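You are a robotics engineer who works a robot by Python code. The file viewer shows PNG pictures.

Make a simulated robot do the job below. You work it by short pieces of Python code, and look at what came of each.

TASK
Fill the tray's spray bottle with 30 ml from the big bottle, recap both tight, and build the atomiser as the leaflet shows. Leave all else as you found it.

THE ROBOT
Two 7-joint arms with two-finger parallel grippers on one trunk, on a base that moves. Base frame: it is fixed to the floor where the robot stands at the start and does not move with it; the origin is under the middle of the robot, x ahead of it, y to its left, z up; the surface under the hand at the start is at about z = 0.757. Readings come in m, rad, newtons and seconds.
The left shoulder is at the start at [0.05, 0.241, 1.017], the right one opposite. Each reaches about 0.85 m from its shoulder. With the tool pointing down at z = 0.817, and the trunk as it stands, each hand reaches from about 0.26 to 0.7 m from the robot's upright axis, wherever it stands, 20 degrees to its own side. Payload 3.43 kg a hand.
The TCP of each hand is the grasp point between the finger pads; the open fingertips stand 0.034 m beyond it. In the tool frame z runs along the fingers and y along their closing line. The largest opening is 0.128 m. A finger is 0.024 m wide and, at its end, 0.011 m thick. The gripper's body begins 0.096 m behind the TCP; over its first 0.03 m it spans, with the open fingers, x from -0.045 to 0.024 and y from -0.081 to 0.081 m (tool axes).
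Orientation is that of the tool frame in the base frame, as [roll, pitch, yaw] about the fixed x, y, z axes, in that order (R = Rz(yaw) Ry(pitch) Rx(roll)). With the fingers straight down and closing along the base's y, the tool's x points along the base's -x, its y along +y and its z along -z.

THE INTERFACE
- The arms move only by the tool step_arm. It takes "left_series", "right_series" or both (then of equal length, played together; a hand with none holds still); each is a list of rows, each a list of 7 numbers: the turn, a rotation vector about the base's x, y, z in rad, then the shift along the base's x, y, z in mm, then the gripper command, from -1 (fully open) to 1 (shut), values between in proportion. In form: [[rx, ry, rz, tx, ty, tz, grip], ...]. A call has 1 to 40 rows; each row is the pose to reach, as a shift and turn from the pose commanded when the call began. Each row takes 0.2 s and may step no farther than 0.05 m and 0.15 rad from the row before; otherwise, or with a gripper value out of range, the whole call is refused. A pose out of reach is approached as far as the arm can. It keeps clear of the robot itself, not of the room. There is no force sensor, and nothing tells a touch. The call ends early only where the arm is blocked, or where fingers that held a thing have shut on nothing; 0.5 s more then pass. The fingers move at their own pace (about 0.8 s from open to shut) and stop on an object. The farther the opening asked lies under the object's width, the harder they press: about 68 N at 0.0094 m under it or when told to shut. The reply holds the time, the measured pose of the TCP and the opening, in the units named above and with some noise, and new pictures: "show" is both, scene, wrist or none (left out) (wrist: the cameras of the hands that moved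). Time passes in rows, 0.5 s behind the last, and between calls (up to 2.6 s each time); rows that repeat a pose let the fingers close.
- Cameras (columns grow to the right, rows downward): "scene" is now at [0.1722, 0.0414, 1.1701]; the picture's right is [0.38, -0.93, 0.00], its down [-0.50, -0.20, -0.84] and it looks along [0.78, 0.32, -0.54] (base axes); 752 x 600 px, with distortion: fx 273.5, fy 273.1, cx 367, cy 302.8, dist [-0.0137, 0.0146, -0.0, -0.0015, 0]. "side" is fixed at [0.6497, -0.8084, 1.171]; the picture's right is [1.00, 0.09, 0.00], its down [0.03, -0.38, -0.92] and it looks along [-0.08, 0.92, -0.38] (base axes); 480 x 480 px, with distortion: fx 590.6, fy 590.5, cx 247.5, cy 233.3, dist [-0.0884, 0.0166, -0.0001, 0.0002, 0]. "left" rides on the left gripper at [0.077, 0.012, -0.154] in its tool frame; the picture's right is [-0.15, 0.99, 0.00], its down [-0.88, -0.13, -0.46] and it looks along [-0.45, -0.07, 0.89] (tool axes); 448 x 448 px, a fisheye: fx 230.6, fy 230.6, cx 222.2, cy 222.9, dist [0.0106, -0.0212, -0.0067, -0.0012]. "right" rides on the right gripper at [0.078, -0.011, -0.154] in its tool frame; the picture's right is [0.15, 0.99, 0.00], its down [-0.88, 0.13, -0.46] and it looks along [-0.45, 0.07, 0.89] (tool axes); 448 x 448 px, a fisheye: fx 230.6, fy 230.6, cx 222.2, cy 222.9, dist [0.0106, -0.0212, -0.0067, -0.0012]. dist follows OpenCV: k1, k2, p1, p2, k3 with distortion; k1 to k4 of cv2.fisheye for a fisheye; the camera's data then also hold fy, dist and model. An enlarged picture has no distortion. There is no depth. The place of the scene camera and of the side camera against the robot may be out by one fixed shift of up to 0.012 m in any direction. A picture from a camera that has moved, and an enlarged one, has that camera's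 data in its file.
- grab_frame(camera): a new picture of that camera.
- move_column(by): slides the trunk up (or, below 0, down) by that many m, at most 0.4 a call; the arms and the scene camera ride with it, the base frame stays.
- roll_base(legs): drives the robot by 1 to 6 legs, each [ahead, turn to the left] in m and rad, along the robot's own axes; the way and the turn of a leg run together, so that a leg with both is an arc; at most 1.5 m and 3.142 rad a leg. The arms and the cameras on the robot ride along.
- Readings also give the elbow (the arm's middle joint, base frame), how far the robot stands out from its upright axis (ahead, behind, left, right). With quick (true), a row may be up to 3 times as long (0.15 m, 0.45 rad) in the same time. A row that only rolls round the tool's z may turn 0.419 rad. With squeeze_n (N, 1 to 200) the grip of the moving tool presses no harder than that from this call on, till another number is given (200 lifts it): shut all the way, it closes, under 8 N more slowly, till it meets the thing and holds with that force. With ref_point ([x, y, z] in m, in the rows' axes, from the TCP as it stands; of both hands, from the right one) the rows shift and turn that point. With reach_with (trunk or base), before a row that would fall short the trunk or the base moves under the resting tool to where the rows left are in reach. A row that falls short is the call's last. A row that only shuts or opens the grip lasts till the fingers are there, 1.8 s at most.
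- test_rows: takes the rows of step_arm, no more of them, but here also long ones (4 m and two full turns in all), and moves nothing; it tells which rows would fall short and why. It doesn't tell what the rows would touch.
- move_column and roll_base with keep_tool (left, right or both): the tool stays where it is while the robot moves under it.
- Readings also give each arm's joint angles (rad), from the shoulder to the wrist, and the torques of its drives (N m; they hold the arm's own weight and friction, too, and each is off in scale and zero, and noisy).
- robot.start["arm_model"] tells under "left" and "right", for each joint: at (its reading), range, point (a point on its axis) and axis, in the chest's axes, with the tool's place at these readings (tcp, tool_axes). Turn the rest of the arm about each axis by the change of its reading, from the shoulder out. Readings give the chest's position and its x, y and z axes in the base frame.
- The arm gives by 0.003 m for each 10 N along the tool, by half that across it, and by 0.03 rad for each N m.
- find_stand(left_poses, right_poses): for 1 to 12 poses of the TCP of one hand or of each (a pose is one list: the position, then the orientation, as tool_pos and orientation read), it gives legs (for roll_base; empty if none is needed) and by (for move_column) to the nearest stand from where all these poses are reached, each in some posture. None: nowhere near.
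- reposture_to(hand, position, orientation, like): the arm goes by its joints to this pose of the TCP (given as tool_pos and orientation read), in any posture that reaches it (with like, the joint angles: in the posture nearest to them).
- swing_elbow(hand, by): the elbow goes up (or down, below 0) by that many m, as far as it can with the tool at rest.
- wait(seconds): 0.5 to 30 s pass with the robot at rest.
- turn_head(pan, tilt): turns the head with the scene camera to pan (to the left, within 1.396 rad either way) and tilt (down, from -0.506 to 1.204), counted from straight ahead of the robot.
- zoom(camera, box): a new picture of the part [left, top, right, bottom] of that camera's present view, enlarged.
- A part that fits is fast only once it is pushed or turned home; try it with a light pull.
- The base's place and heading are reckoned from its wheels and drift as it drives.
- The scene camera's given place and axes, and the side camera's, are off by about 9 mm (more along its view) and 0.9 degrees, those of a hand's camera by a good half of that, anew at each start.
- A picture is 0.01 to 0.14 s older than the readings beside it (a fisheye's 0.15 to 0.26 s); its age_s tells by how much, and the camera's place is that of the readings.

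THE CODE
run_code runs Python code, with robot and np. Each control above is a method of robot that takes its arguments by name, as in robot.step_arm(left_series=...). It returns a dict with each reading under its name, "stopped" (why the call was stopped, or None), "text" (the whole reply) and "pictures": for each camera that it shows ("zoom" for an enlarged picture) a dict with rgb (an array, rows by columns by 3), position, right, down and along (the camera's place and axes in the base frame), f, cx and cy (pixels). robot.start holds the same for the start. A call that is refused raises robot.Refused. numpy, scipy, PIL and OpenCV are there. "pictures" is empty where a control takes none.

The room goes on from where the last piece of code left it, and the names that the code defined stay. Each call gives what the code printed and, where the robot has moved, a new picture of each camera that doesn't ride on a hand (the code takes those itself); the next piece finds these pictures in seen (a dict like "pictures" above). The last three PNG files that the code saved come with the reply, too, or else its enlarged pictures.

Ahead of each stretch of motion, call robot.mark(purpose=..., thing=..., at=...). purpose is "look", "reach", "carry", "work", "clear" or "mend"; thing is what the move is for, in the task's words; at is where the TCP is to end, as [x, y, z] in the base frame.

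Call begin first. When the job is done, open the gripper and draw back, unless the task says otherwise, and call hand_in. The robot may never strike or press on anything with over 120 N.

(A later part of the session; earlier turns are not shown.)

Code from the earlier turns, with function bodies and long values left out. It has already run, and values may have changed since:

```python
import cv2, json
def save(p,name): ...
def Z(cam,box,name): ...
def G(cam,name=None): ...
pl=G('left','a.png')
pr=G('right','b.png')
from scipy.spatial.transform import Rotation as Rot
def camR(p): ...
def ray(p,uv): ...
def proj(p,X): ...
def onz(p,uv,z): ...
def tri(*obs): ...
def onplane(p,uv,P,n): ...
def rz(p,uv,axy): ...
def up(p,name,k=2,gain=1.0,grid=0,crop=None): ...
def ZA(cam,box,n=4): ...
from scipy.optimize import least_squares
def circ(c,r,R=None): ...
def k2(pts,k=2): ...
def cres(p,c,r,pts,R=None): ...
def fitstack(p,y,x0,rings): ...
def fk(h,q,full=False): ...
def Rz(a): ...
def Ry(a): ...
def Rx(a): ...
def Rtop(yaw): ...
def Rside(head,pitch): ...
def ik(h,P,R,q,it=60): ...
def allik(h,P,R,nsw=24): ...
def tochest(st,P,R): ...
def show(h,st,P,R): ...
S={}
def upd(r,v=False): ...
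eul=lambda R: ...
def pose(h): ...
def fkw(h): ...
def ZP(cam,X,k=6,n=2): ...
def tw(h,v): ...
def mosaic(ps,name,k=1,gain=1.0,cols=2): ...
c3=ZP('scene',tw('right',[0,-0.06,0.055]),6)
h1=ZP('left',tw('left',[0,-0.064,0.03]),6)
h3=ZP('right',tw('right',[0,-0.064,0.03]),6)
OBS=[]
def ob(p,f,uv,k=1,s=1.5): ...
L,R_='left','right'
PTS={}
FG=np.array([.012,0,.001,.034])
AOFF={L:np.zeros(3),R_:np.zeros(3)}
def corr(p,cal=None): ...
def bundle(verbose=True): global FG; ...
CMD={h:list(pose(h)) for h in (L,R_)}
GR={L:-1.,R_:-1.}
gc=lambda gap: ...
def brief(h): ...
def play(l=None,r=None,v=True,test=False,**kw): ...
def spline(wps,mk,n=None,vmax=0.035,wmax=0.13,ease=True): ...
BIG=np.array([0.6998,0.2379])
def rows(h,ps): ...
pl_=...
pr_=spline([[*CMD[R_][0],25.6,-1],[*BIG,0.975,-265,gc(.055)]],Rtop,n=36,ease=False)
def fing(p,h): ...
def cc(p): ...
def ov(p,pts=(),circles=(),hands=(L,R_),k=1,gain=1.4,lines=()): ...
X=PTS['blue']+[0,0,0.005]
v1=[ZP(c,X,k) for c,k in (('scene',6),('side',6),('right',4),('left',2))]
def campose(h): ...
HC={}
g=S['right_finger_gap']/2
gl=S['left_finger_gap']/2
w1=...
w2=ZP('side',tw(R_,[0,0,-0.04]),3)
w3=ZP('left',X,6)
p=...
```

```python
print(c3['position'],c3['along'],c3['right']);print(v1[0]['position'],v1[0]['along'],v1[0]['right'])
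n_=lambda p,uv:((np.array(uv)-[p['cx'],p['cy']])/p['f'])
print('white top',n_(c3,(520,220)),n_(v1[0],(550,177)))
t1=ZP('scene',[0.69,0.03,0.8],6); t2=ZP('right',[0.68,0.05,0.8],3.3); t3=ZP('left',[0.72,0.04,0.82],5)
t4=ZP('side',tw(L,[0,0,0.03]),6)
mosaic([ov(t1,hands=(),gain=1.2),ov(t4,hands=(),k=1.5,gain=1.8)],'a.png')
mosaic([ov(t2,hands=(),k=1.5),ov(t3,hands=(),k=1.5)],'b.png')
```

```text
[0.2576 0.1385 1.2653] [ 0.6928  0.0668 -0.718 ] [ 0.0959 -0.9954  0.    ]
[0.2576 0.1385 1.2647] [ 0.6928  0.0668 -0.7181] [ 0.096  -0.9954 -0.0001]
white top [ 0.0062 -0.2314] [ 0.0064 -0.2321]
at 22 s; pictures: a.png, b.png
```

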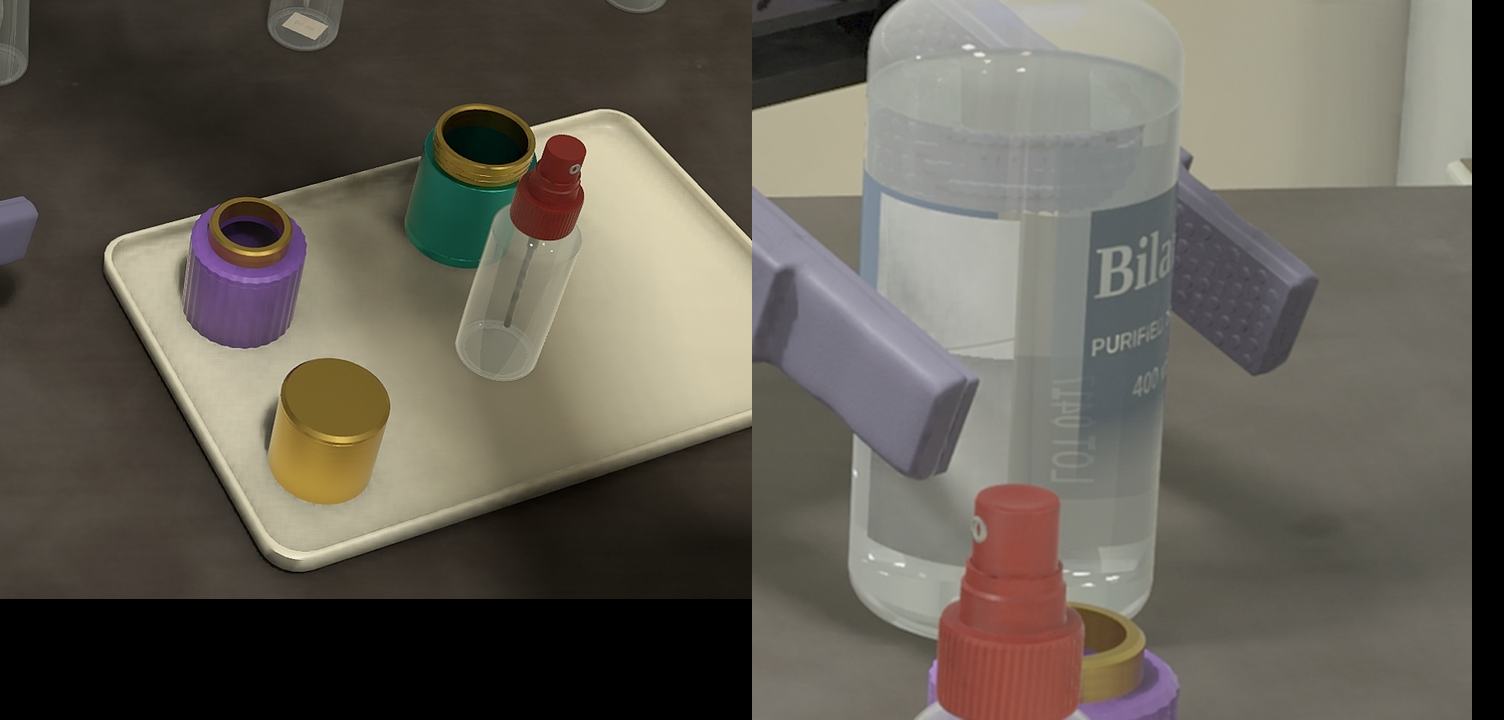

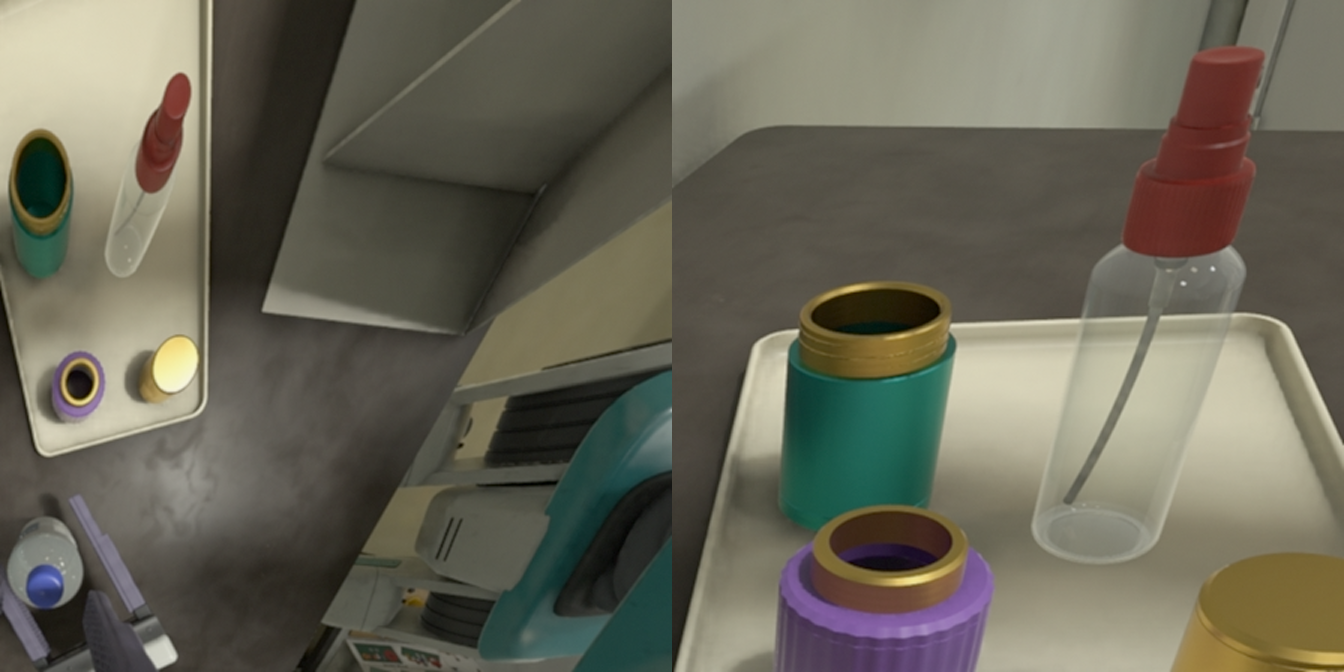

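```python
def toolfromcam(p,h):
    Rt=Rot.from_matrix(camR(p)@HC[h][1].T).as_matrix(); return np.array(p['position'])-Rt@HC[h][0],Rt
SN={0:dict(cam={L:toolfromcam(h1,L),R_:toolfromcam(h3,R_)},read=h1['poses'],fk=h1['fk']),1:dict(cam={h:campose(h) for h in (L,R_)},read=t1['poses'],fk=t1['fk'])}
for o in OBS: o[0]['sn']=0
for p in v1+w1+[w2,w3,t1,t2,t3,t4]: p['sn']=1
ob(v1[0],(R_,1,-1),(456,188),s=2);ob(v1[0],(L,1,1),(577,508));ob(v1[0],'white',(550,177))
ob(v1[1],(R_,1,1),(977-752,316),1.5);ob(v1[1],(R_,1,-1),(1260-752,317),1.5);ob(v1[1],(R_,-1,-1),(1243-752,292),1.5,2.5)
ob(w1[0],(R_,1,-1),(221,122));ob(w1[0],(L,1,-1),(149,2));ob(w1[1],(R_,1,1),(687-448,125));ob(w1[3],(L,1,1),(661-448,564-448))
ob(v1[2],'blue',(338,322),1.5,2);ob(v1[2],(L,-1,-1),(124,164),1.5,2)
ob(w3,'blue',(1328-960,397),1.5,3);ob(w3,(R_,1,-1),(1115-960,94),1.5,3);ob(w3,(R_,1,1),(1494-960,114),1.5,3)
ob(v1[3],(R_,-1,-1),(1066-672,322),1.5)
ob(t1,'pump',(564,148));ob(t1,'teal',(485,135));ob(t1,'sleeve',(251,227));ob(t1,'gold',(335,396))
ob(t4,(L,1,1),(978-752,378),1.5);ob(t4,(L,-1,1),(945-752,473),1.5);ob(t4,(L,1,-1),(1289-752,286),1.5,2);ob(t4,(L,-1,-1),(1255-752,376),1.5)
ob(t2,'pump',(177,96),1.5,2);ob(t2,'sleeve',(79,381),1.5);ob(t2,'gold',(175,364),1.5)
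ob(t3,'pump',(1229-672,56),1.5,2);ob(t3,'teal',(875-672,312),1.5,2);ob(t3,'sleeve',(890-672,540),1.5,2)
SRC='cam'; PRM={}
def prm(k,n=6): return PRM.get(k,np.zeros(n))
def rv(v): return cv2.Rodrigues(np.asarray(v,float))[0]
def tool(sn,h):
    P,R=SN[sn][SRC][h]; x=prm('X'+h); d=prm(('d',sn,h))
    return P+R@x[3:]+d[3:],rv(d[:3])@R@rv(x[:3])
def cc(p):
    q=dict(p); c=prm('C'+p['cam']); h=p['cam']
    if h in (L,R_):
        P,R=tool(p['sn'],h); q['position']=P+R@(HC[h][0]+c[3:]); M=R@rv(c[:3])@HC[h][1]
    else: q['position']=np.array(p['position'])+c[3:]; M=rv(c[:3])@camR(p)
    q['right'],q['down'],q['along']=M.T; return q
def fpt(p,ft):
    P,R=tool(p['sn'],ft[0]); fg=np.array([.012,0,.001,.034])+prm('FG',4)
    return P+R@np.array([ft[1]*fg[0]+fg[1],ft[2]*(p['gap'][ft[0]]/2+fg[2]),fg[3]])
def fing(p,h): return np.array([fpt(p,(h,a,b)) for a in (1,-1) for b in (1,-1)])
def bundle(sp=0.0003,sr=0.001,verbose=True):
    pri={'Cscene':[.012]*3+[.01]*3,'Cside':[.012]*3+[.01]*3,'FG':[.0005,.0003,.0007,.0007]}
    for h in (L,R_):
        pri['C'+h]=[.008]*3+[.005]*3; pri['X'+h]=[.003]*3+[.002]*3
        for sn in sorted({o[0]['sn'] for o in OBS}): pri[('d',sn,h)]=[sr]*3+[sp]*3
    for n in sorted({o[1] for o in OBS if isinstance(o[1],str)}):
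        pri['P'+n]=[100]*3
        if 'P'+n not in PRM: PRM['P'+n]=tri(*[(cc(o[0]),o[2]) for o in OBS if o[1]==n])[0]
    ks=list(pri); ix=np.cumsum([0]+[len(pri[k]) for k in ks]); sg=np.concatenate([pri[k] for k in ks])
    def f(v,raw=False):
        for i,k in enumerate(ks): PRM[k]=v[ix[i]:ix[i+1]]
        r=[(proj(cc(p),PRM['P'+ft] if isinstance(ft,str) else fpt(p,ft))-uv)/(1 if raw else s) for p,ft,uv,s in OBS]
        return r if raw else np.concatenate(r+[v/sg])
    s=least_squares(f,np.concatenate([prm(k,len(pri[k])) for k in ks]),x_scale=1e-3,loss='soft_l1',f_scale=2,max_nfev=15)
    rr=f(s.x,True); print(SRC,'cost',round(s.cost,1),'rms',np.sqrt(np.mean(np.square(rr))))
    for k in ks:
        if isinstance(k,str) and k[0]=='P': PTS[k[1:]]=PRM[k].copy()
    if verbose:
        for k in ks: print(k,PRM[k])
        for o,r in zip(OBS,rr):
            if np.linalg.norm(r)>2*o[3]: print('  out',o[0]['cam'],o[0]['sn'],o[1],r)
for SRC in ('read','fk','cam'): bundle(verbose=False)
bundle(.0015,.003)
for sn in SN:
    for h in (L,R_): print(sn,h,tool(sn,h)[0],{k:np.round(1000*(SN[sn][k][h][0]-tool(sn,h)[0]),1) for k in SN[sn]})
```

```text
read cost 153.6 rms 10.654028397151974
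fk cost 143.0 rms 10.710712530373891
cam cost 149.8 rms 10.931768706640472
cam cost 138.1 rms 10.255941934490824
Cscene [ 0.0007  0.0061  0.0193 -0.0065  0.0049 -0.0046]
Cside [ 0.0024  0.006   0.0053  0.0054 -0.0004 -0.0013]
FG [-0.0002  0.     -0.0002 -0.0002]
Cleft [ 0.0019 -0.0006  0.0066 -0.0032  0.0035 -0.0005]
Xleft [-0.001   0.0003 -0.0003  0.0001 -0.0006 -0.0006]
('d', 0, 'left') [-0.001  -0.0003 -0.0026  0.0013 -0.0007  0.0008]
('d', 1, 'left') [ 0.0004  0.0001  0.0017 -0.0008  0.0018 -0.0006]
Cright [-0.0022  0.0017  0.0001 -0.006   0.0011  0.0089]
Xright [ 0.0018 -0.0002  0.0013 -0.0002 -0.0007  0.0001]
('d', 0, 'right') [-0.0009 -0.0015  0.0012  0.0004 -0.0011  0.0004]
('d', 1, 'right') [-0.0007 -0.0004 -0.0027 -0.0008  0.0001 -0.0005]
Pblue [0.6983 0.2372 0.922 ]
Pgold [0.6276 0.0611 0.8004]
Pmagenta [0.8913 0.0625 0.8707]
Ppink [0.8745 0.2764 0.8507]
Ppump [ 0.6896 -0.0094  0.8722]
Psleeve [0.7021 0.0922 0.8084]
Pteal [ 0.7574 -0.0006  0.8155]
Pwhite [0.8472 0.2087 0.8677]
  out scene 0 ('right', -1, -1) [2.5993 5.9357]
  out side 0 ('left', 1, -1) [-3.4606  1.9642]
  out scene 1 ('right', 1, -1) [-4.3866  1.6556]
  out right 1 blue [ 4.4389 -0.5962]
  out left 1 ('right', 1, -1) [-4.2873  7.4146]
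  out left 1 ('right', 1, 1) [117.0486 -39.0586]
  out left 1 ('right', -1, -1) [5.3615 1.6885]
0 left [0.4337 0.436  0.921 ] {'cam': array([-1. ,  0. , -1.1]), 'read': array([ 1.5,  1.4, -1.8]), 'fk': array([ 0.8,  2.2, -0. ])}
0 right [0.5116 0.2482 1.1167] {'cam': array([-0.9,  1.7, -0.4]), 'read': array([-0.1,  0.2,  0.4]), 'fk': array([-0.4,  1.2,  0. ])}
1 left [0.6969 0.2378 0.8275] {'cam': array([ 0.7, -2.5,  0.2]), 'read': array([ 2.6,  0.9, -0.7]), 'fk': array([ 2.3, -0.5, -0.3])}
1 right [0.6986 0.2394 0.9731] {'cam': array([ 0.1, -0.4,  0.6]), 'read': array([-0.3,  0.3,  0.3]), 'fk': array([ 1.4, -3. ,  0.4])}
at 22 s; pictures: none, as the robot has not moved
```

```python
OBS=[(p,(R_,-1,1),uv,s) if (p is w3 and ft==(R_,1,1)) else (p,ft,uv,s) for p,ft,uv,s in OBS]
for SRC in ('read','fk','cam'): bundle(verbose=False)
SRC='read'
bundle(.0015,.003)
for sn in SN:
    for h in (L,R_): print(sn,h,tool(sn,h)[0],{k:(np.round(1000*(SN[sn][k][h][0]-tool(sn,h)[0]),1),np.round(1000*Rot.from_matrix(SN[sn][k][h][1]@tool(sn,h)[1].T).as_rotvec(),1)) for k in SN[sn]})
```

```text
read cost 44.2 rms 1.8839802920155164
fk cost 43.2 rms 1.7731080467738236
cam cost 45.3 rms 1.714903924421254
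read cost 41.4 rms 1.7522054439162154
Cscene [-0.0002  0.0028  0.0165 -0.009   0.0059 -0.0044]
Cside [ 0.0019  0.0025  0.0028  0.0027 -0.0052  0.0002]
FG [-0.0002  0.     -0.     -0.0002]
Cleft [-0.0034 -0.0003  0.0055 -0.0032  0.0023 -0.0008]
Xleft [-0.0013  0.0003  0.      0.0001  0.0006 -0.0005]
('d', 0, 'left') [-0.0002 -0.0008 -0.0003 -0.0002  0.0006  0.0003]
('d', 1, 'left') [ 0.      0.0007 -0.0009 -0.0004 -0.0007 -0.0001]
Cright [ 0.0026  0.0003  0.0023 -0.0055  0.0021  0.0082]
Xright [ 0.0004 -0.0001 -0.0011  0.0005 -0.0001  0.0001]
('d', 0, 'right') [ 0.0002  0.0003  0.0002  0.0001  0.0007 -0.0003]
('d', 1, 'right') [ 0.0004 -0.0006  0.001   0.0007 -0.0006  0.0002]
Pblue [0.6996 0.2376 0.9216]
Pgold [0.6282 0.0602 0.7997]
Pmagenta [0.8929 0.0609 0.8713]
Ppink [0.8766 0.2759 0.851 ]
Ppump [ 0.6901 -0.0107  0.8721]
Psleeve [0.7033 0.0912 0.8079]
Pteal [ 0.7584 -0.0021  0.8154]
Pwhite [0.849 0.208 0.868]
  out scene 0 ('right', -1, -1) [2.2246 7.318 ]
  out side 0 ('left', 1, -1) [-3.0411  2.5426]
  out left 1 ('right', 1, -1) [ 4.9717 -4.2066]
  out left 1 ('right', -1, 1) [-12.4669   1.1849]
  out left 1 ('right', -1, -1) [ 7.4711 -0.962 ]
0 left [0.4344 0.4376 0.9197] {'cam': (array([-1.7, -1.6,  0.2]), array([1.4, 4.1, 3. ])), 'read': (array([ 0.8, -0.2, -0.5]), array([0.7, 0.9, 1.5])), 'fk': (array([0.1, 0.6, 1.3]), array([-0.3, -0.5,  0.7]))}
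0 right [0.5111 0.2487 1.1168] {'cam': (array([-0.4,  1.1, -0.5]), array([ 1.1,  2.9, -0.2])), 'read': (array([ 0.4, -0.3,  0.3]), array([ 0.1,  0. , -1.3])), 'fk': (array([ 0.1,  0.7, -0.1]), array([ 1.7,  2.7, -0.8]))}
1 left [0.6984 0.2379 0.8269] {'cam': (array([-0.8, -2.6,  0.9]), array([1.7, 0.5, 2. ])), 'read': (array([ 1.1,  0.8, -0.1]), array([ 0.5, -0.8,  2.1])), 'fk': (array([ 0.7, -0.6,  0.3]), array([ 1.1, -0.9,  2.6]))}
1 right [0.6992 0.2386 0.9736] {'cam': (array([-0.5,  0.5,  0.1]), array([-0.5,  1. , -1.2])), 'read': (array([-0.9,  1.1, -0.2]), array([-0.6,  1. , -2.1])), 'fk': (array([ 0.8, -2.2, -0.1]), array([-1.7,  1. , -2.9]))}
at 22 s; pictures: none, as the robot has not moved
```

```python
def lin(h,d,n,g=None,rot=None):
    P,R=CMD[h]; g=GR[h] if g is None else g; u=np.arange(1,n+1)/n; u=0.5*u+0.5*(3*u*u-2*u**3)
    return [(P+np.array(d)*t,(rv(np.array(rot)*t)@R if rot is not None else R),g) for t in u]
def snap():
    sn=max(SN)+1; SN[sn]=dict(cam={h:campose(h) for h in (L,R_)},read={h:pose(h) for h in (L,R_)},fk={h:fkw(h) for h in (L,R_)},cmd={h:(CMD[h][0].copy(),CMD[h][1].copy()) for h in (L,R_)}); return sn
_ZP=ZP
def ZP(cam,X,k=6,n=2):
    p=_ZP(cam,X,k,n); p['sn']=max(SN); return p
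robot.mark(purpose='reach',thing='big bottle',at=[*BIG,0.827])
play(l=lin(L,[0.0005,0.0004,0],1,1.)*6,squeeze_n=35)
robot.mark(purpose='reach',thing="big bottle's cap",at=[*BIG,0.938])
play(r=lin(R_,[0.0004,-0.001,-0.037],4,gc(.042)),squeeze_n=55)
snap()
X=PTS['blue']+[0,0,-0.012]
v=[ZP(c,X,k) for c,k in (('scene',6),('side',6),('right',5),('left',3.5))]
mosaic([ov(v[0],[PTS['blue']]),ov(v[1],[PTS['blue']],k=1.5)],'a.png')
mosaic([ov(v[2],[PTS['blue']],k=1.5),ov(v[3],[PTS['blue']],k=1.5)],'b.png')
```

```text
L t 24.4 [0.6989 0.2389 0.8287] err mm [-1.4  0.6  1.7] rot [-0.001  0.004 -0.004] gap 0.0644 q [ 0.68 -0.1  -0.47  0.98  1.26 -0.88  1.98] tq [14.16, -3.87, 2.07, 6.93, 0.6, 0.4, 0.0] elb [0.244 0.391 0.908]
R t 25.6 [0.6994 0.2364 0.9376] err mm [-0.8 -0.5 -0.4] rot [-0.001  0.002 -0.001] gap 0.0422 q [ 1.9   0.18 -2.2   0.92 -0.96  1.36  2.5 ] tq [18.35, 0.67, 3.71, -2.17, -0.05, -0.01, 0.2] elb [ 0.527 -0.005  1.224]
at 26 s; pictures: scene, side, a.png, b.png
```

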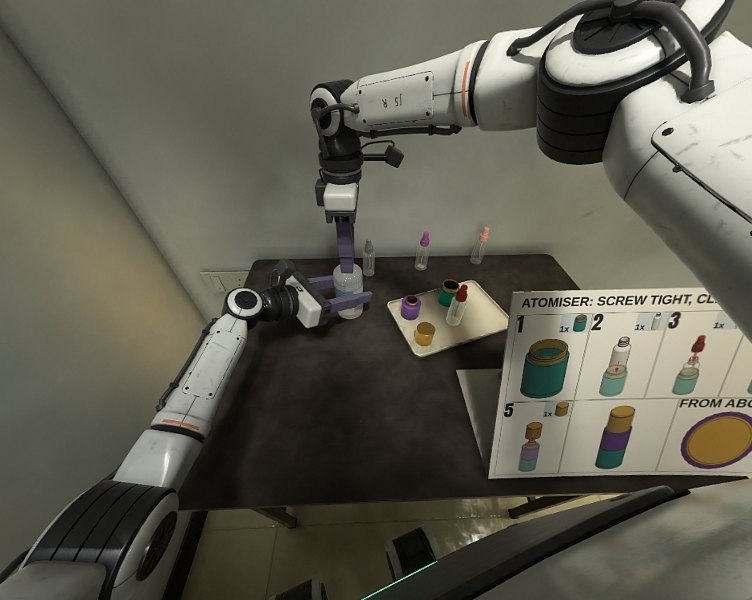

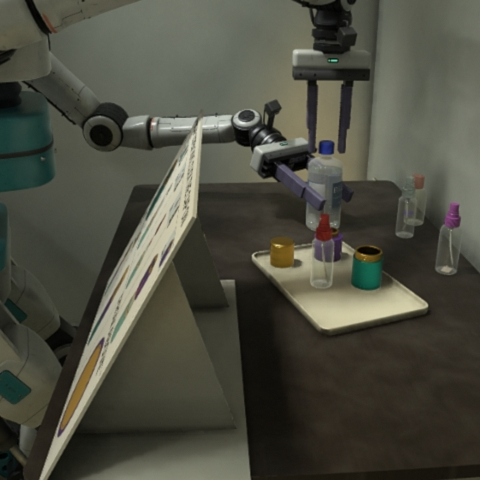

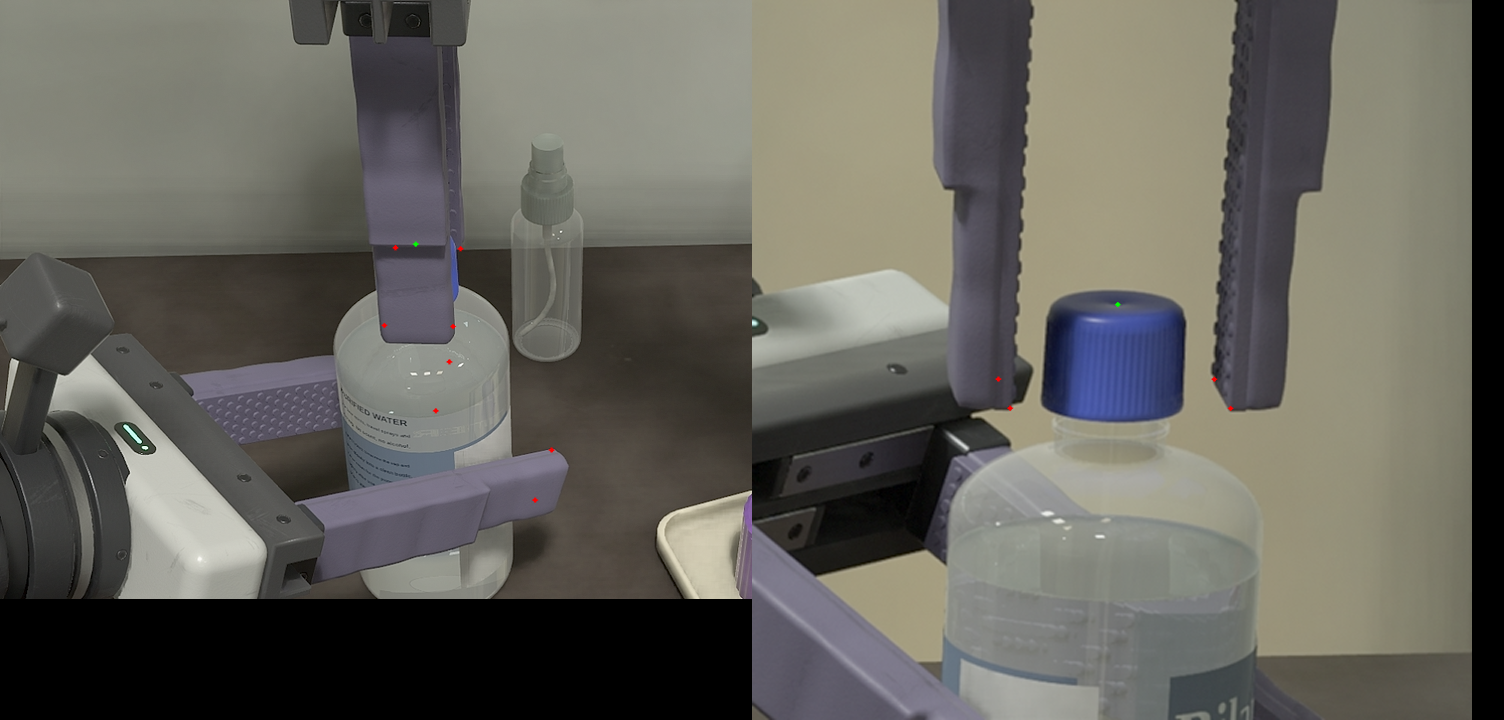

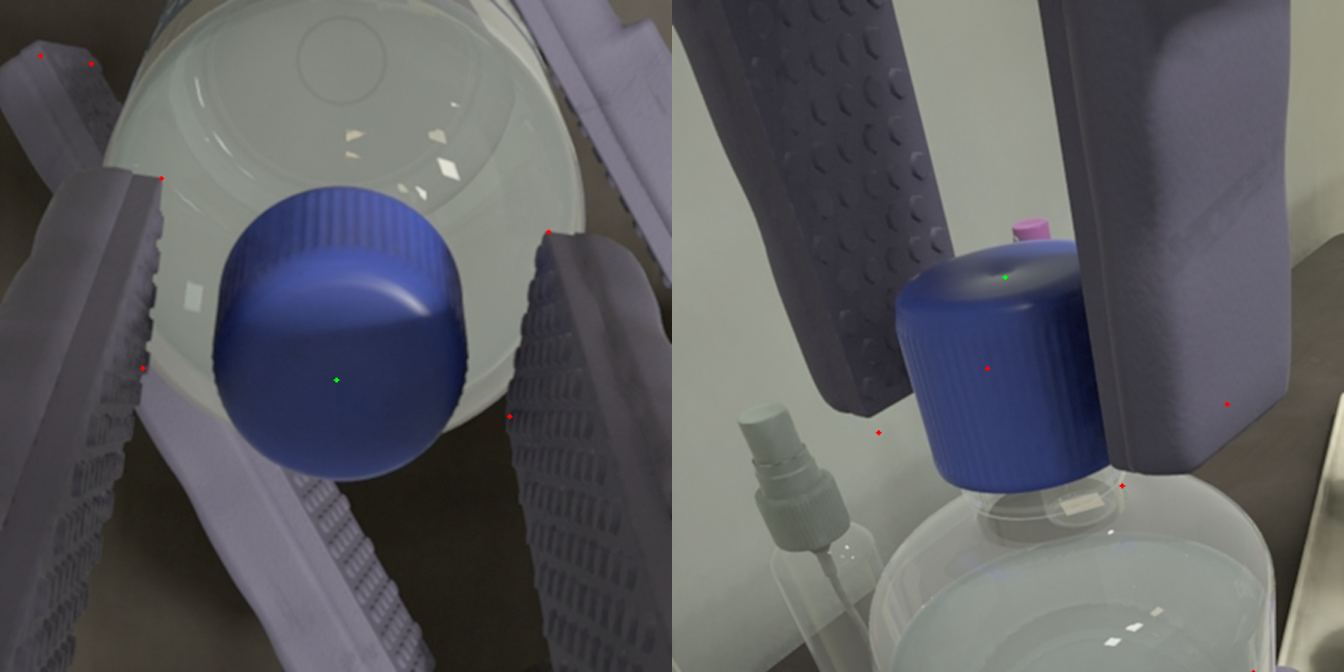

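```python
def intool(p):
    h=p['cam']; q=dict(p); c=prm('C'+h); q['position']=HC[h][0]+c[3:]; q['right'],q['down'],q['along']=(rv(c[:3])@HC[h][1]).T; return q
def silres(q,c,axis,r,uv):
    o,d=ray(q,uv); n=np.cross(d,axis); n/=np.linalg.norm(n); return (abs((np.array(c)-o)@n)-r)/np.linalg.norm(np.array(c)-o)*q['f']
def fitcyl(q,z,edge,sil,c0=(0,0),r0=0.014,k=1.5,fixr=False):
    def f(v):
        r=r0 if fixr else v[2]
        return np.r_[cres(q,[v[0],v[1],z],r,k2(edge,k)) if len(edge) else [],[silres(q,[v[0],v[1],z],np.array([0,0,1.]),r,u) for u in k2(sil,k)] if len(sil) else [],(v[2]-r0)*10]
    s=least_squares(lambda w:f(w-1),np.array([c0[0],c0[1],r0])+1,diff_step=1e-5); return s.x-1,round(float(np.sqrt(np.mean(s.fun**2))),2)
print(fitcyl(intool(v[2]),0.0358,[(342,186),(280,203),(410,210)],[(218,310),(464,310)]))
print(fitcyl(cc(v[1]),0.9013,[(1112-752,421)],[(1044-752,360),(1184-752,360)],c0=BIG))
```

```text
(array([-0.0009,  0.0001,  0.014 ]), 0.61)
(array([0.6994, 0.2367, 0.014 ]), 0.0)
at 26 s; pictures: none, as the robot has not moved
```

```python
def turn(ang,pitch=0.003,step=0.3,g=None,dz=0.):
    "turn the right hand about the vertical by ang (ccw +), following the thread"
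    P,R=CMD[R_]; g=GR[R_] if g is None else g; n=max(1,int(np.ceil(abs(ang)/step)))
    return [(P+[0,0,(pitch*ang/(2*np.pi)+dz)*t],Rz(ang*t)@R,g) for t in np.arange(1,n+1)/n]
robot.mark(purpose='work',thing="big bottle's cap",at=[*BIG,0.94])
play(r=lin(R_,[-0.0002,0.0008,0],1,1.)*5,squeeze_n=55)
ANG=0
for a in (0.06,0.12,0.3):
    play(r=turn(a,step=0.14)); ANG+=a
print(S['left_joint torques'])
snap()
v=[ZP(c,X,k) for c,k in (('side',5),('left',2.5))]
mosaic([ov(v[0],hands=(),k=1.5),ov(v[1],hands=(),k=1.5)],'a.png')
```

```text
R t 27.6 [0.7001 0.2366 0.9365] err mm [ 0.1 -1.1 -1.5] rot [-0.001  0.002 -0.001] gap 0.0271 q [ 1.9   0.18 -2.2   0.91 -0.96  1.36  2.5 ] tq [18.21, 0.18, 4.1, -1.76, -0.1, 0.06, 0.23] elb [ 0.528 -0.005  1.225]
R t 28.2 [0.7    0.2372 0.9371] err mm [ 0.  -0.5 -0.9] rot [-0.003  0.001 -0.024] gap 0.0271 q [ 1.9   0.18 -2.19  0.91 -0.96  1.37  2.46] tq [16.98, -0.75, 4.7, -2.51, -0.25, 0.46, -0.48] elb [ 0.529 -0.005  1.224]
R t 28.7 [0.7002 0.2372 0.937 ] err mm [ 0.2 -0.5 -1.1] rot [-0.003  0.002 -0.019] gap 0.0271 q [ 1.89  0.18 -2.17  0.91 -0.98  1.37  2.34] tq [16.78, -0.06, 4.64, -1.18, -0.29, 0.0, -0.59] elb [ 0.531 -0.006  1.222]
R t 29.6 [0.6998 0.2374 0.9373] err mm [-0.2 -0.3 -0.9] rot [ 0.001 -0.007 -0.008] gap 0.0271 q [ 1.88  0.2  -2.14  0.93 -1.02  1.38  2.05] tq [16.49, -1.05, 5.27, -1.1, 0.41, 0.26, -0.1] elb [ 0.532 -0.009  1.221]
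[13.85, -4.7, 1.1, 6.56, 0.42, -0.02, -0.1]
at 30 s; pictures: scene, side, a.png
```

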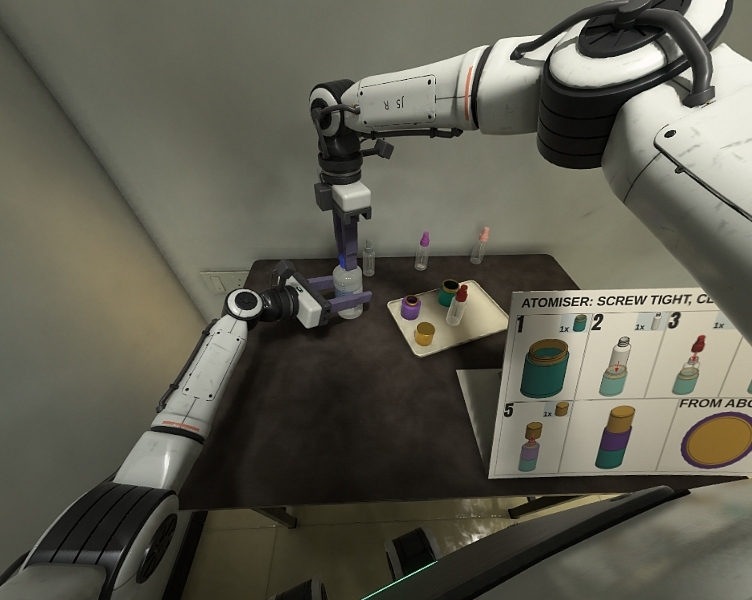

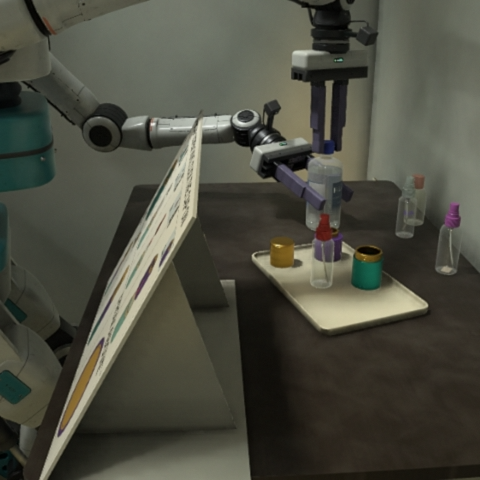

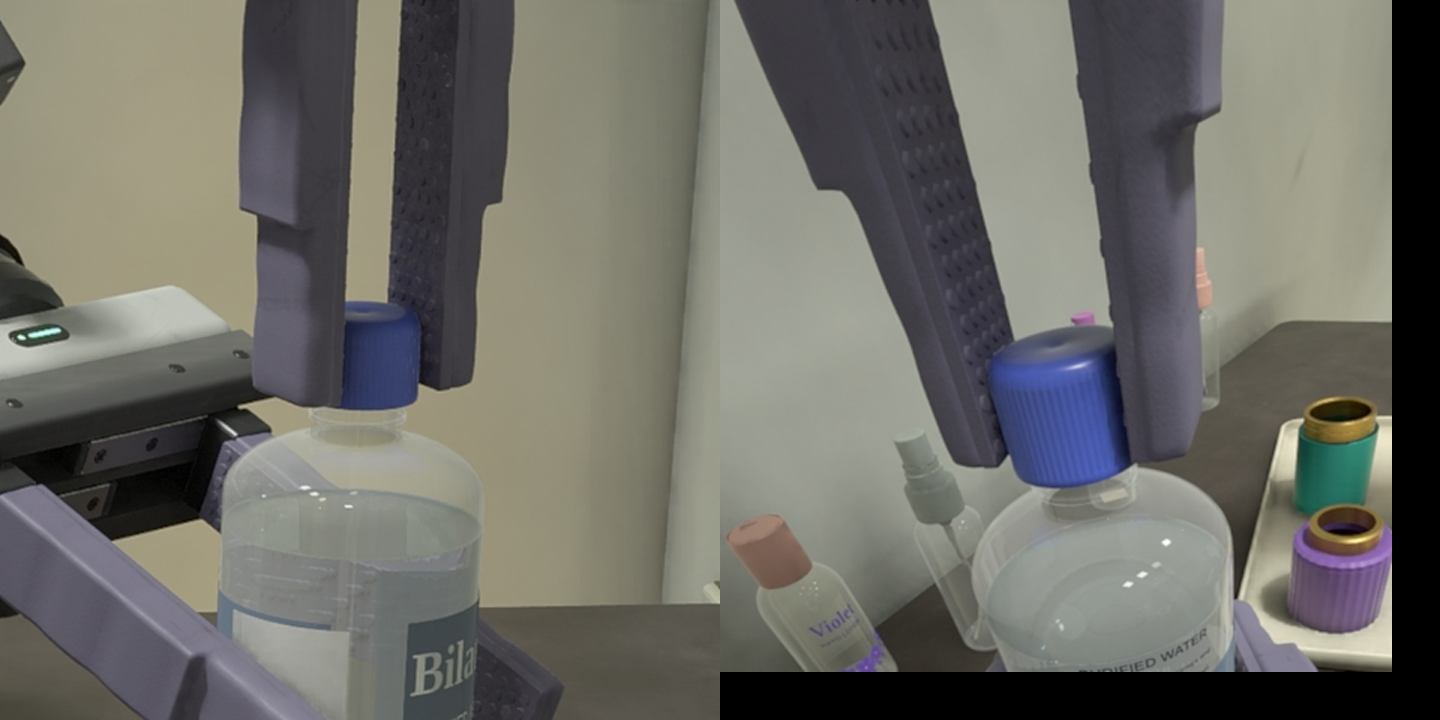

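```python
STEP=0.3
try: play(r=turn(4.75,step=STEP))
except robot.Refused as e:
    print(e); STEP=0.145; play(r=turn(4.75,step=STEP))
ANG+=4.75
print(S['left_joint torques'])
snap()
v=[ZP(c,X,k) for c,k in (('side',6),('left',3.5))]
mosaic([ov(v[0],[PTS['blue']],[([*BIG,0.9013],.014)],k=1.5),ov(v[1],hands=(),k=1.5)],'a.png')
```

```text
R t 33.3 [0.6996 0.2377 0.9393] err mm [-0.4  0.  -1.2] rot [-0.006 -0.002  0.005] gap 0.0271 q [ 1.73  0.25 -1.76  0.91 -1.36  1.55 -2.66] tq [16.34, -0.28, 4.95, -1.16, -0.27, -0.38, 0.05] elb [ 0.544 -0.017  1.182]
[12.93, -2.5, 1.53, 5.77, 0.06, 0.06, -0.03]
at 33 s; pictures: scene, side, a.png
```

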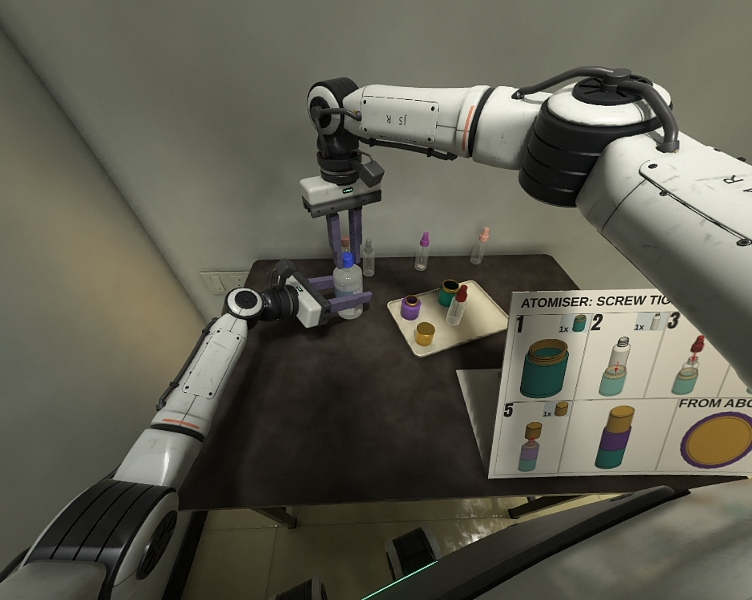

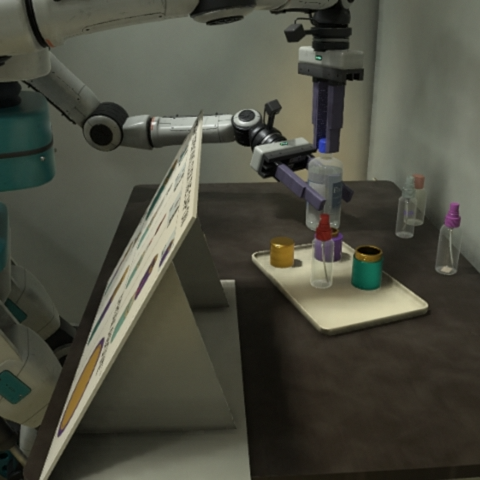

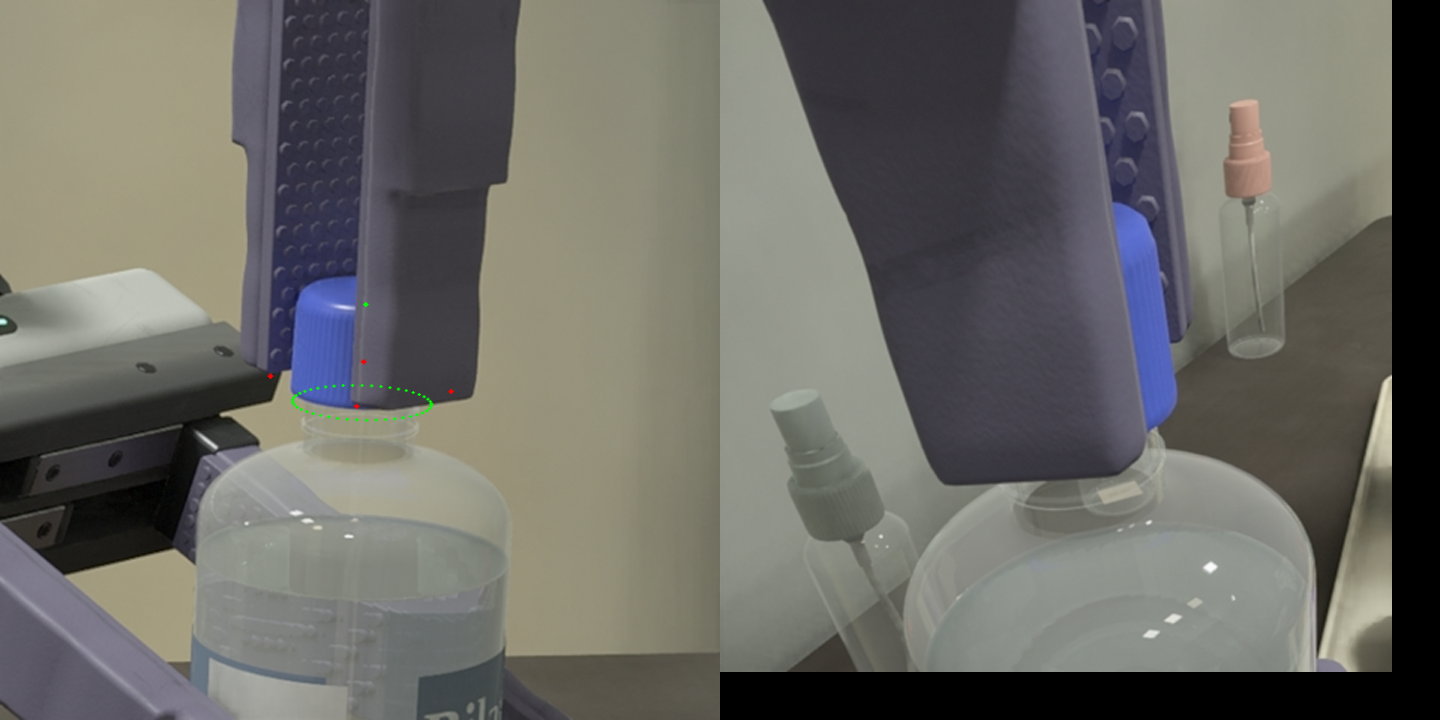

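```python
vprev=v
play(r=lin(R_,[0,0,0.003],2)); print(S['left_joint torques'])
snap()
v=[ZP(c,X,k) for c,k in (('side',6),('left',3.5))]
mosaic([ov(vprev[0],hands=(),k=1.5),ov(v[0],hands=(),k=1.5)],'a.png')
```

```text
R t 33.8 [0.7    0.2379 0.9393] err mm [ 0.   0.2 -4.2] rot [-0.006  0.003  0.003] gap 0.0271 q [ 1.73  0.25 -1.76  0.91 -1.36  1.55 -2.66] tq [21.26, -0.14, 5.73, -1.31, -0.2, -0.35, 0.15] elb [ 0.543 -0.02   1.182]
[12.46, -1.88, 1.25, 5.52, 0.08, 0.02, 0.05]
at 34 s; pictures: scene, side, a.png
```

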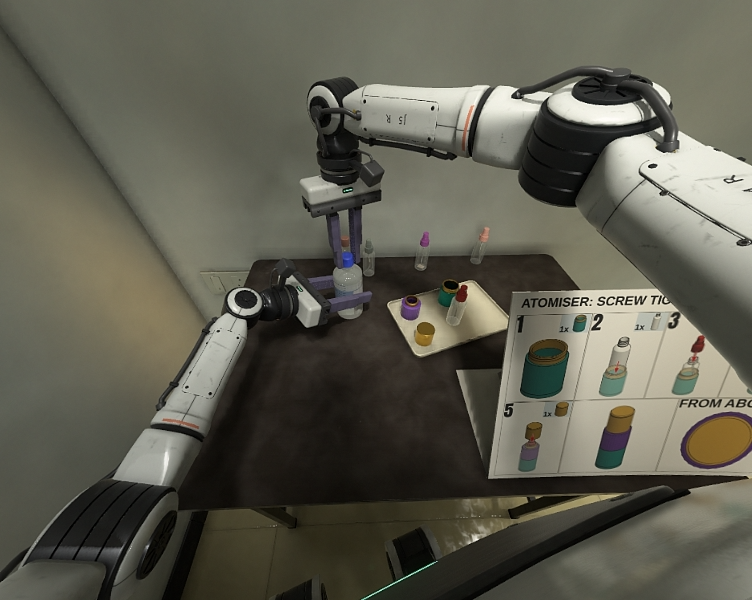

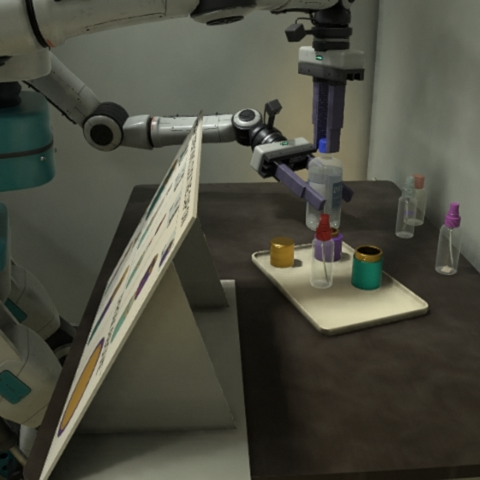

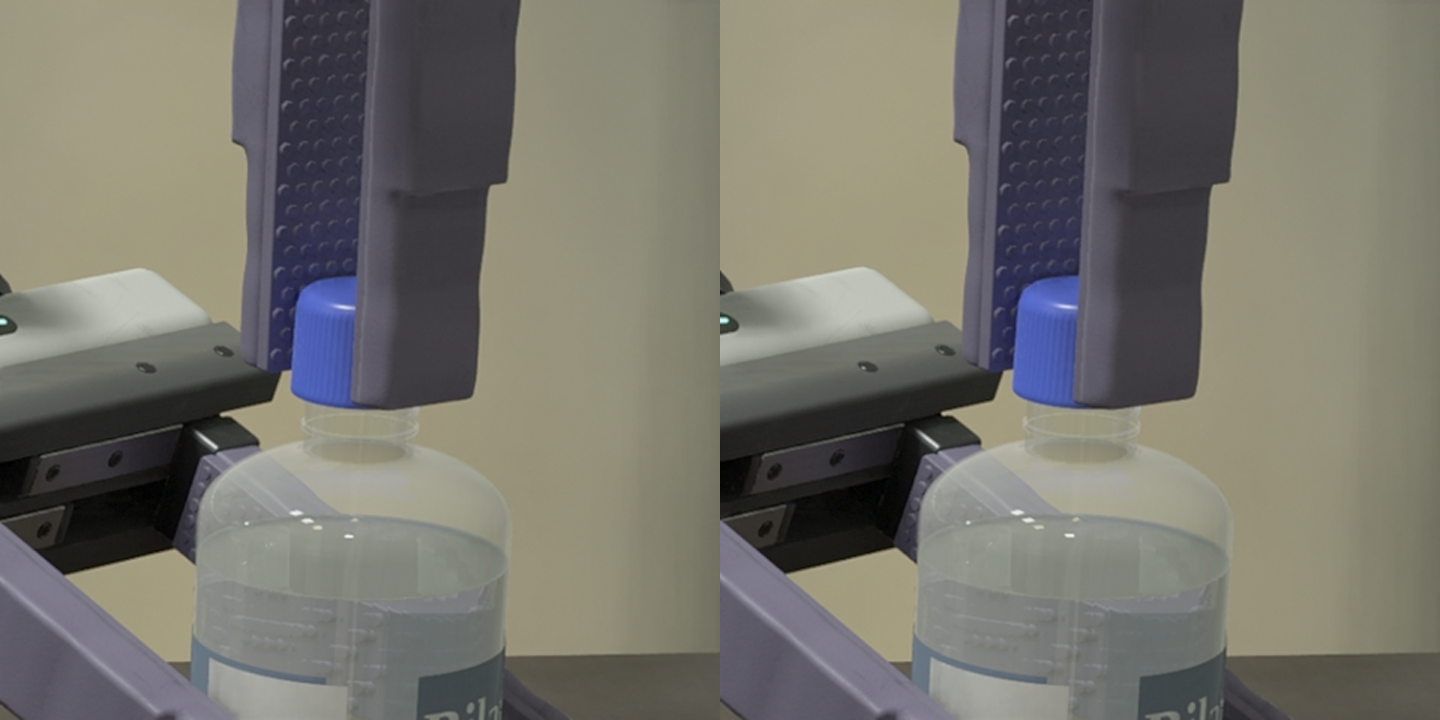

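```python
def regrip(back,gap,dz=0.,dxy=(0,0)):
    P,R=CMD[R_]; P=P+[dxy[0],dxy[1],dz]; n=int(np.ceil(abs(back)/0.40))
    return [(P,R,gc(gap))]*3+[(P,Rz(back*t)@R,gc(gap)) for t in np.arange(1,n+1)/n]
def close(h,n=4): return [(CMD[h][0],CMD[h][1],1.)]*n
robot.mark(purpose='work',thing="big bottle's cap",at=[*BIG,0.945])
play(r=regrip(-5.4,0.042,dz=-0.003))
play(r=close(R_,1))
play(r=turn(5.4,pitch=0.0032,dz=0.003)); ANG+=5.4
print(S['left_joint torques'])
snap()
v=[ZP(c,X,k) for c,k in (('side',6),('left',3.5))]
mosaic([ov(v[0],[PTS['blue']],[([*BIG,0.9013],.014)],k=1.5),ov(v[1],hands=(),k=1.5)],'a.png')
```

```text
R t 37.7 [0.7006 0.2384 0.9406] err mm [0.6 0.7 0.1] rot [-0.001  0.007 -0.003] gap 0.0419 q [ 1.91  0.17 -2.22  0.9  -0.93  1.36  2.66] tq [17.17, 0.47, 3.5, -3.09, -0.1, 0.07, 0.21] elb [ 0.527 -0.001  1.227]
R t 38.8 [0.7004 0.2389 0.9408] err mm [0.4 1.2 0.3] rot [-0.     0.008 -0.   ] gap 0.0274 q [ 1.91  0.17 -2.22  0.9  -0.93  1.37  2.65] tq [18.18, 0.18, 3.94, -3.24, -0.53, -0.27, 0.16] elb [ 0.528 -0.001  1.226]
R t 43.0 [0.6997 0.2384 0.9453] err mm [-0.3  0.7 -0.9] rot [-0.001  0.003  0.006] gap 0.0274 q [ 1.74  0.25 -1.78  0.91 -1.33  1.54 -2.67] tq [17.33, 0.51, 4.85, -0.52, -0.06, 0.18, 0.21] elb [ 0.541 -0.019  1.188]
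[13.75, -2.3, 1.68, 6.42, 0.22, 0.34, 0.0]
at 43 s; pictures: scene, side, a.png
```

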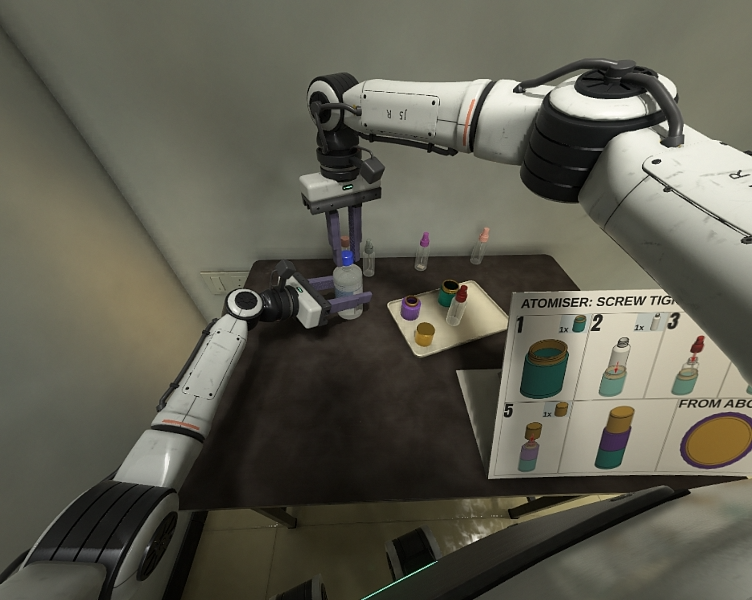

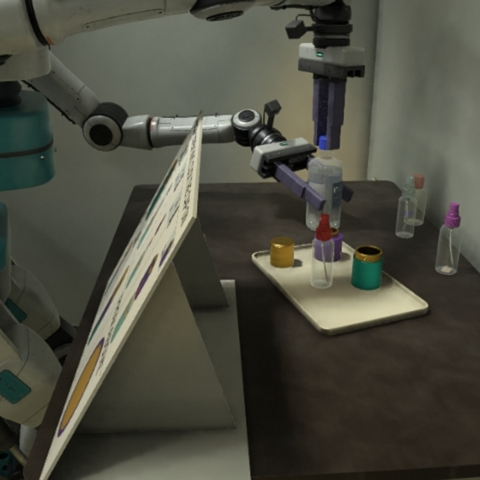

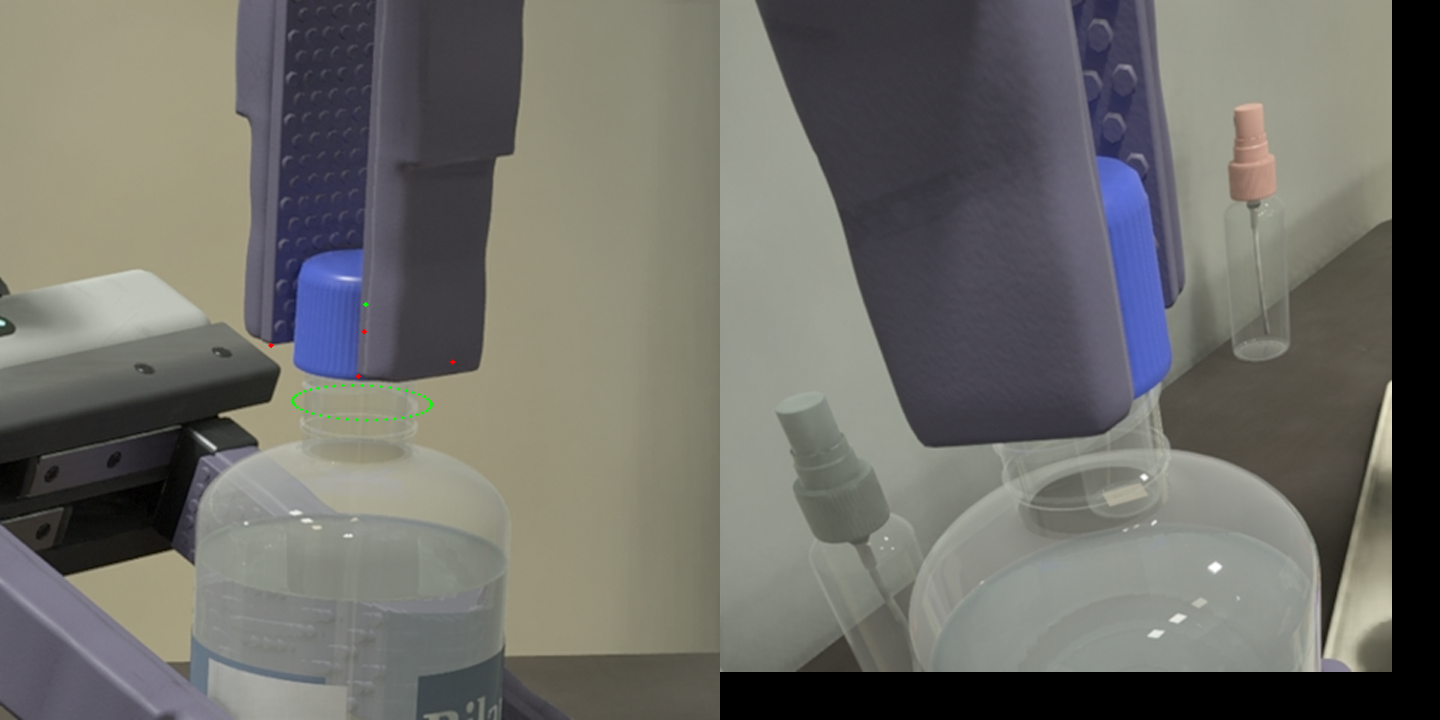

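```python
sc=dict(seen['scene'],cam='scene'); sd=dict(seen['side'],cam='side')
LF0=tri((cc(sc),(512,292)),(cc(sd),(202,111)))[0]; print('leaflet corner',LF0)
LF1=LF0+np.array([0.06,-0.43,0]); LFB=np.array([0.378,-0.03,0.757])
def segd(a,b,c,d):
    A=np.linspace(a,b,25);B=np.linspace(c,d,40); return np.linalg.norm(A[:,None]-B[None],axis=2).min()
def sim(h,ps,q=None,v=True):
    C=np.array(S['chest axes']).T; o=np.array(S['chest position']); q=np.array(S[h+'_joint angles']) if q is None else q; dm=9;em=0
    for P,R,g in ps:
        q,e=ik(h,C.T@(P-o),C.T@R,q); em=max(em,e); pts=fk(h,q,True)[2]@C.T+o
        dm=min(dm,segd(pts[1],pts[3],LF0,LF1)-0.07,segd(pts[3],pts[5],LF0,LF1)-0.055)
    if v: print('sim',np.round(q,2),'elbow',np.round(pts[3],3),'leaflet clearance',round(dm,3),'err',round(em,4))
    return q
def yawR():
    x=CMD[R_][1][:,0]; y=np.degrees(np.arctan2(-x[1],-x[0])); y0=-np.degrees(S['right_joint angles'][6]+1.9)
    return y+360*np.round((y0-y)/360)
CP=np.array([0.605,0.14]); WP=np.array([0.53,0.195]); SP=PTS['pump'][:2].copy()
print(yawR())
m1=spline([[*CMD[R_][0],yawR(),1],[*BIG,0.975,yawR()-5,1],[0.635,0.17,0.95,-25,1],[*CP,0.86,-60,1],[*CP,0.80,-70,1]],Rtop)
m2=spline([[*CP,0.793,-70,.3],[*CP,0.86,-85,.3],[0.64,0.08,0.935,-125,.3],[*SP,0.925,-170,.3],[*SP,0.875,-170,.3]],Rtop)
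m3=spline([[*SP,0.875,-170,1],[*SP,0.935,-175,1],[0.6,0.11,0.945,-215,1],[*WP,0.90,-245,1],[*WP,0.872,-245,1]],Rtop)
q=sim(R_,m1);q=sim(R_,m2,q);q=sim(R_,m3,q); q=sim(R_,spline([[*WP,0.872,-245,1],[*WP,0.872,60,1]],Rtop),q)
print('check of the model on the last wind-back'); sim(R_,regrip(-5.4,.04))
```

```text
leaflet corner [ 0.5172 -0.0112  1.0208]
34.65692685342054
sim [ 1.68  0.61 -2.05  1.66 -1.51  1.15 -0.46] elbow [ 0.554 -0.13   1.157] leaflet clearance 0.044 err 0.0
sim [ 1.92  0.97 -2.14  1.6  -1.38  1.29  0.82] elbow [ 0.515 -0.242  1.19 ] leaflet clearance 0.05 err 0.0001
sim [ 1.96  0.41 -2.15  1.81 -1.28  1.1   2.81] elbow [ 0.539 -0.076  1.238] leaflet clearance 0.103 err 0.0001
sim [ 1.74  0.5  -1.87  1.81 -1.47  1.33 -2.47] elbow [ 0.553 -0.096  1.179] leaflet clearance 0.081 err 0.0001
check of the model on the last wind-back
sim [ 1.91  0.18 -2.18  0.91 -0.96  1.38  2.66] elbow [ 0.528 -0.005  1.227] leaflet clearance 0.089 err 0.0
at 43 s; pictures: none, as the robot has not moved
```

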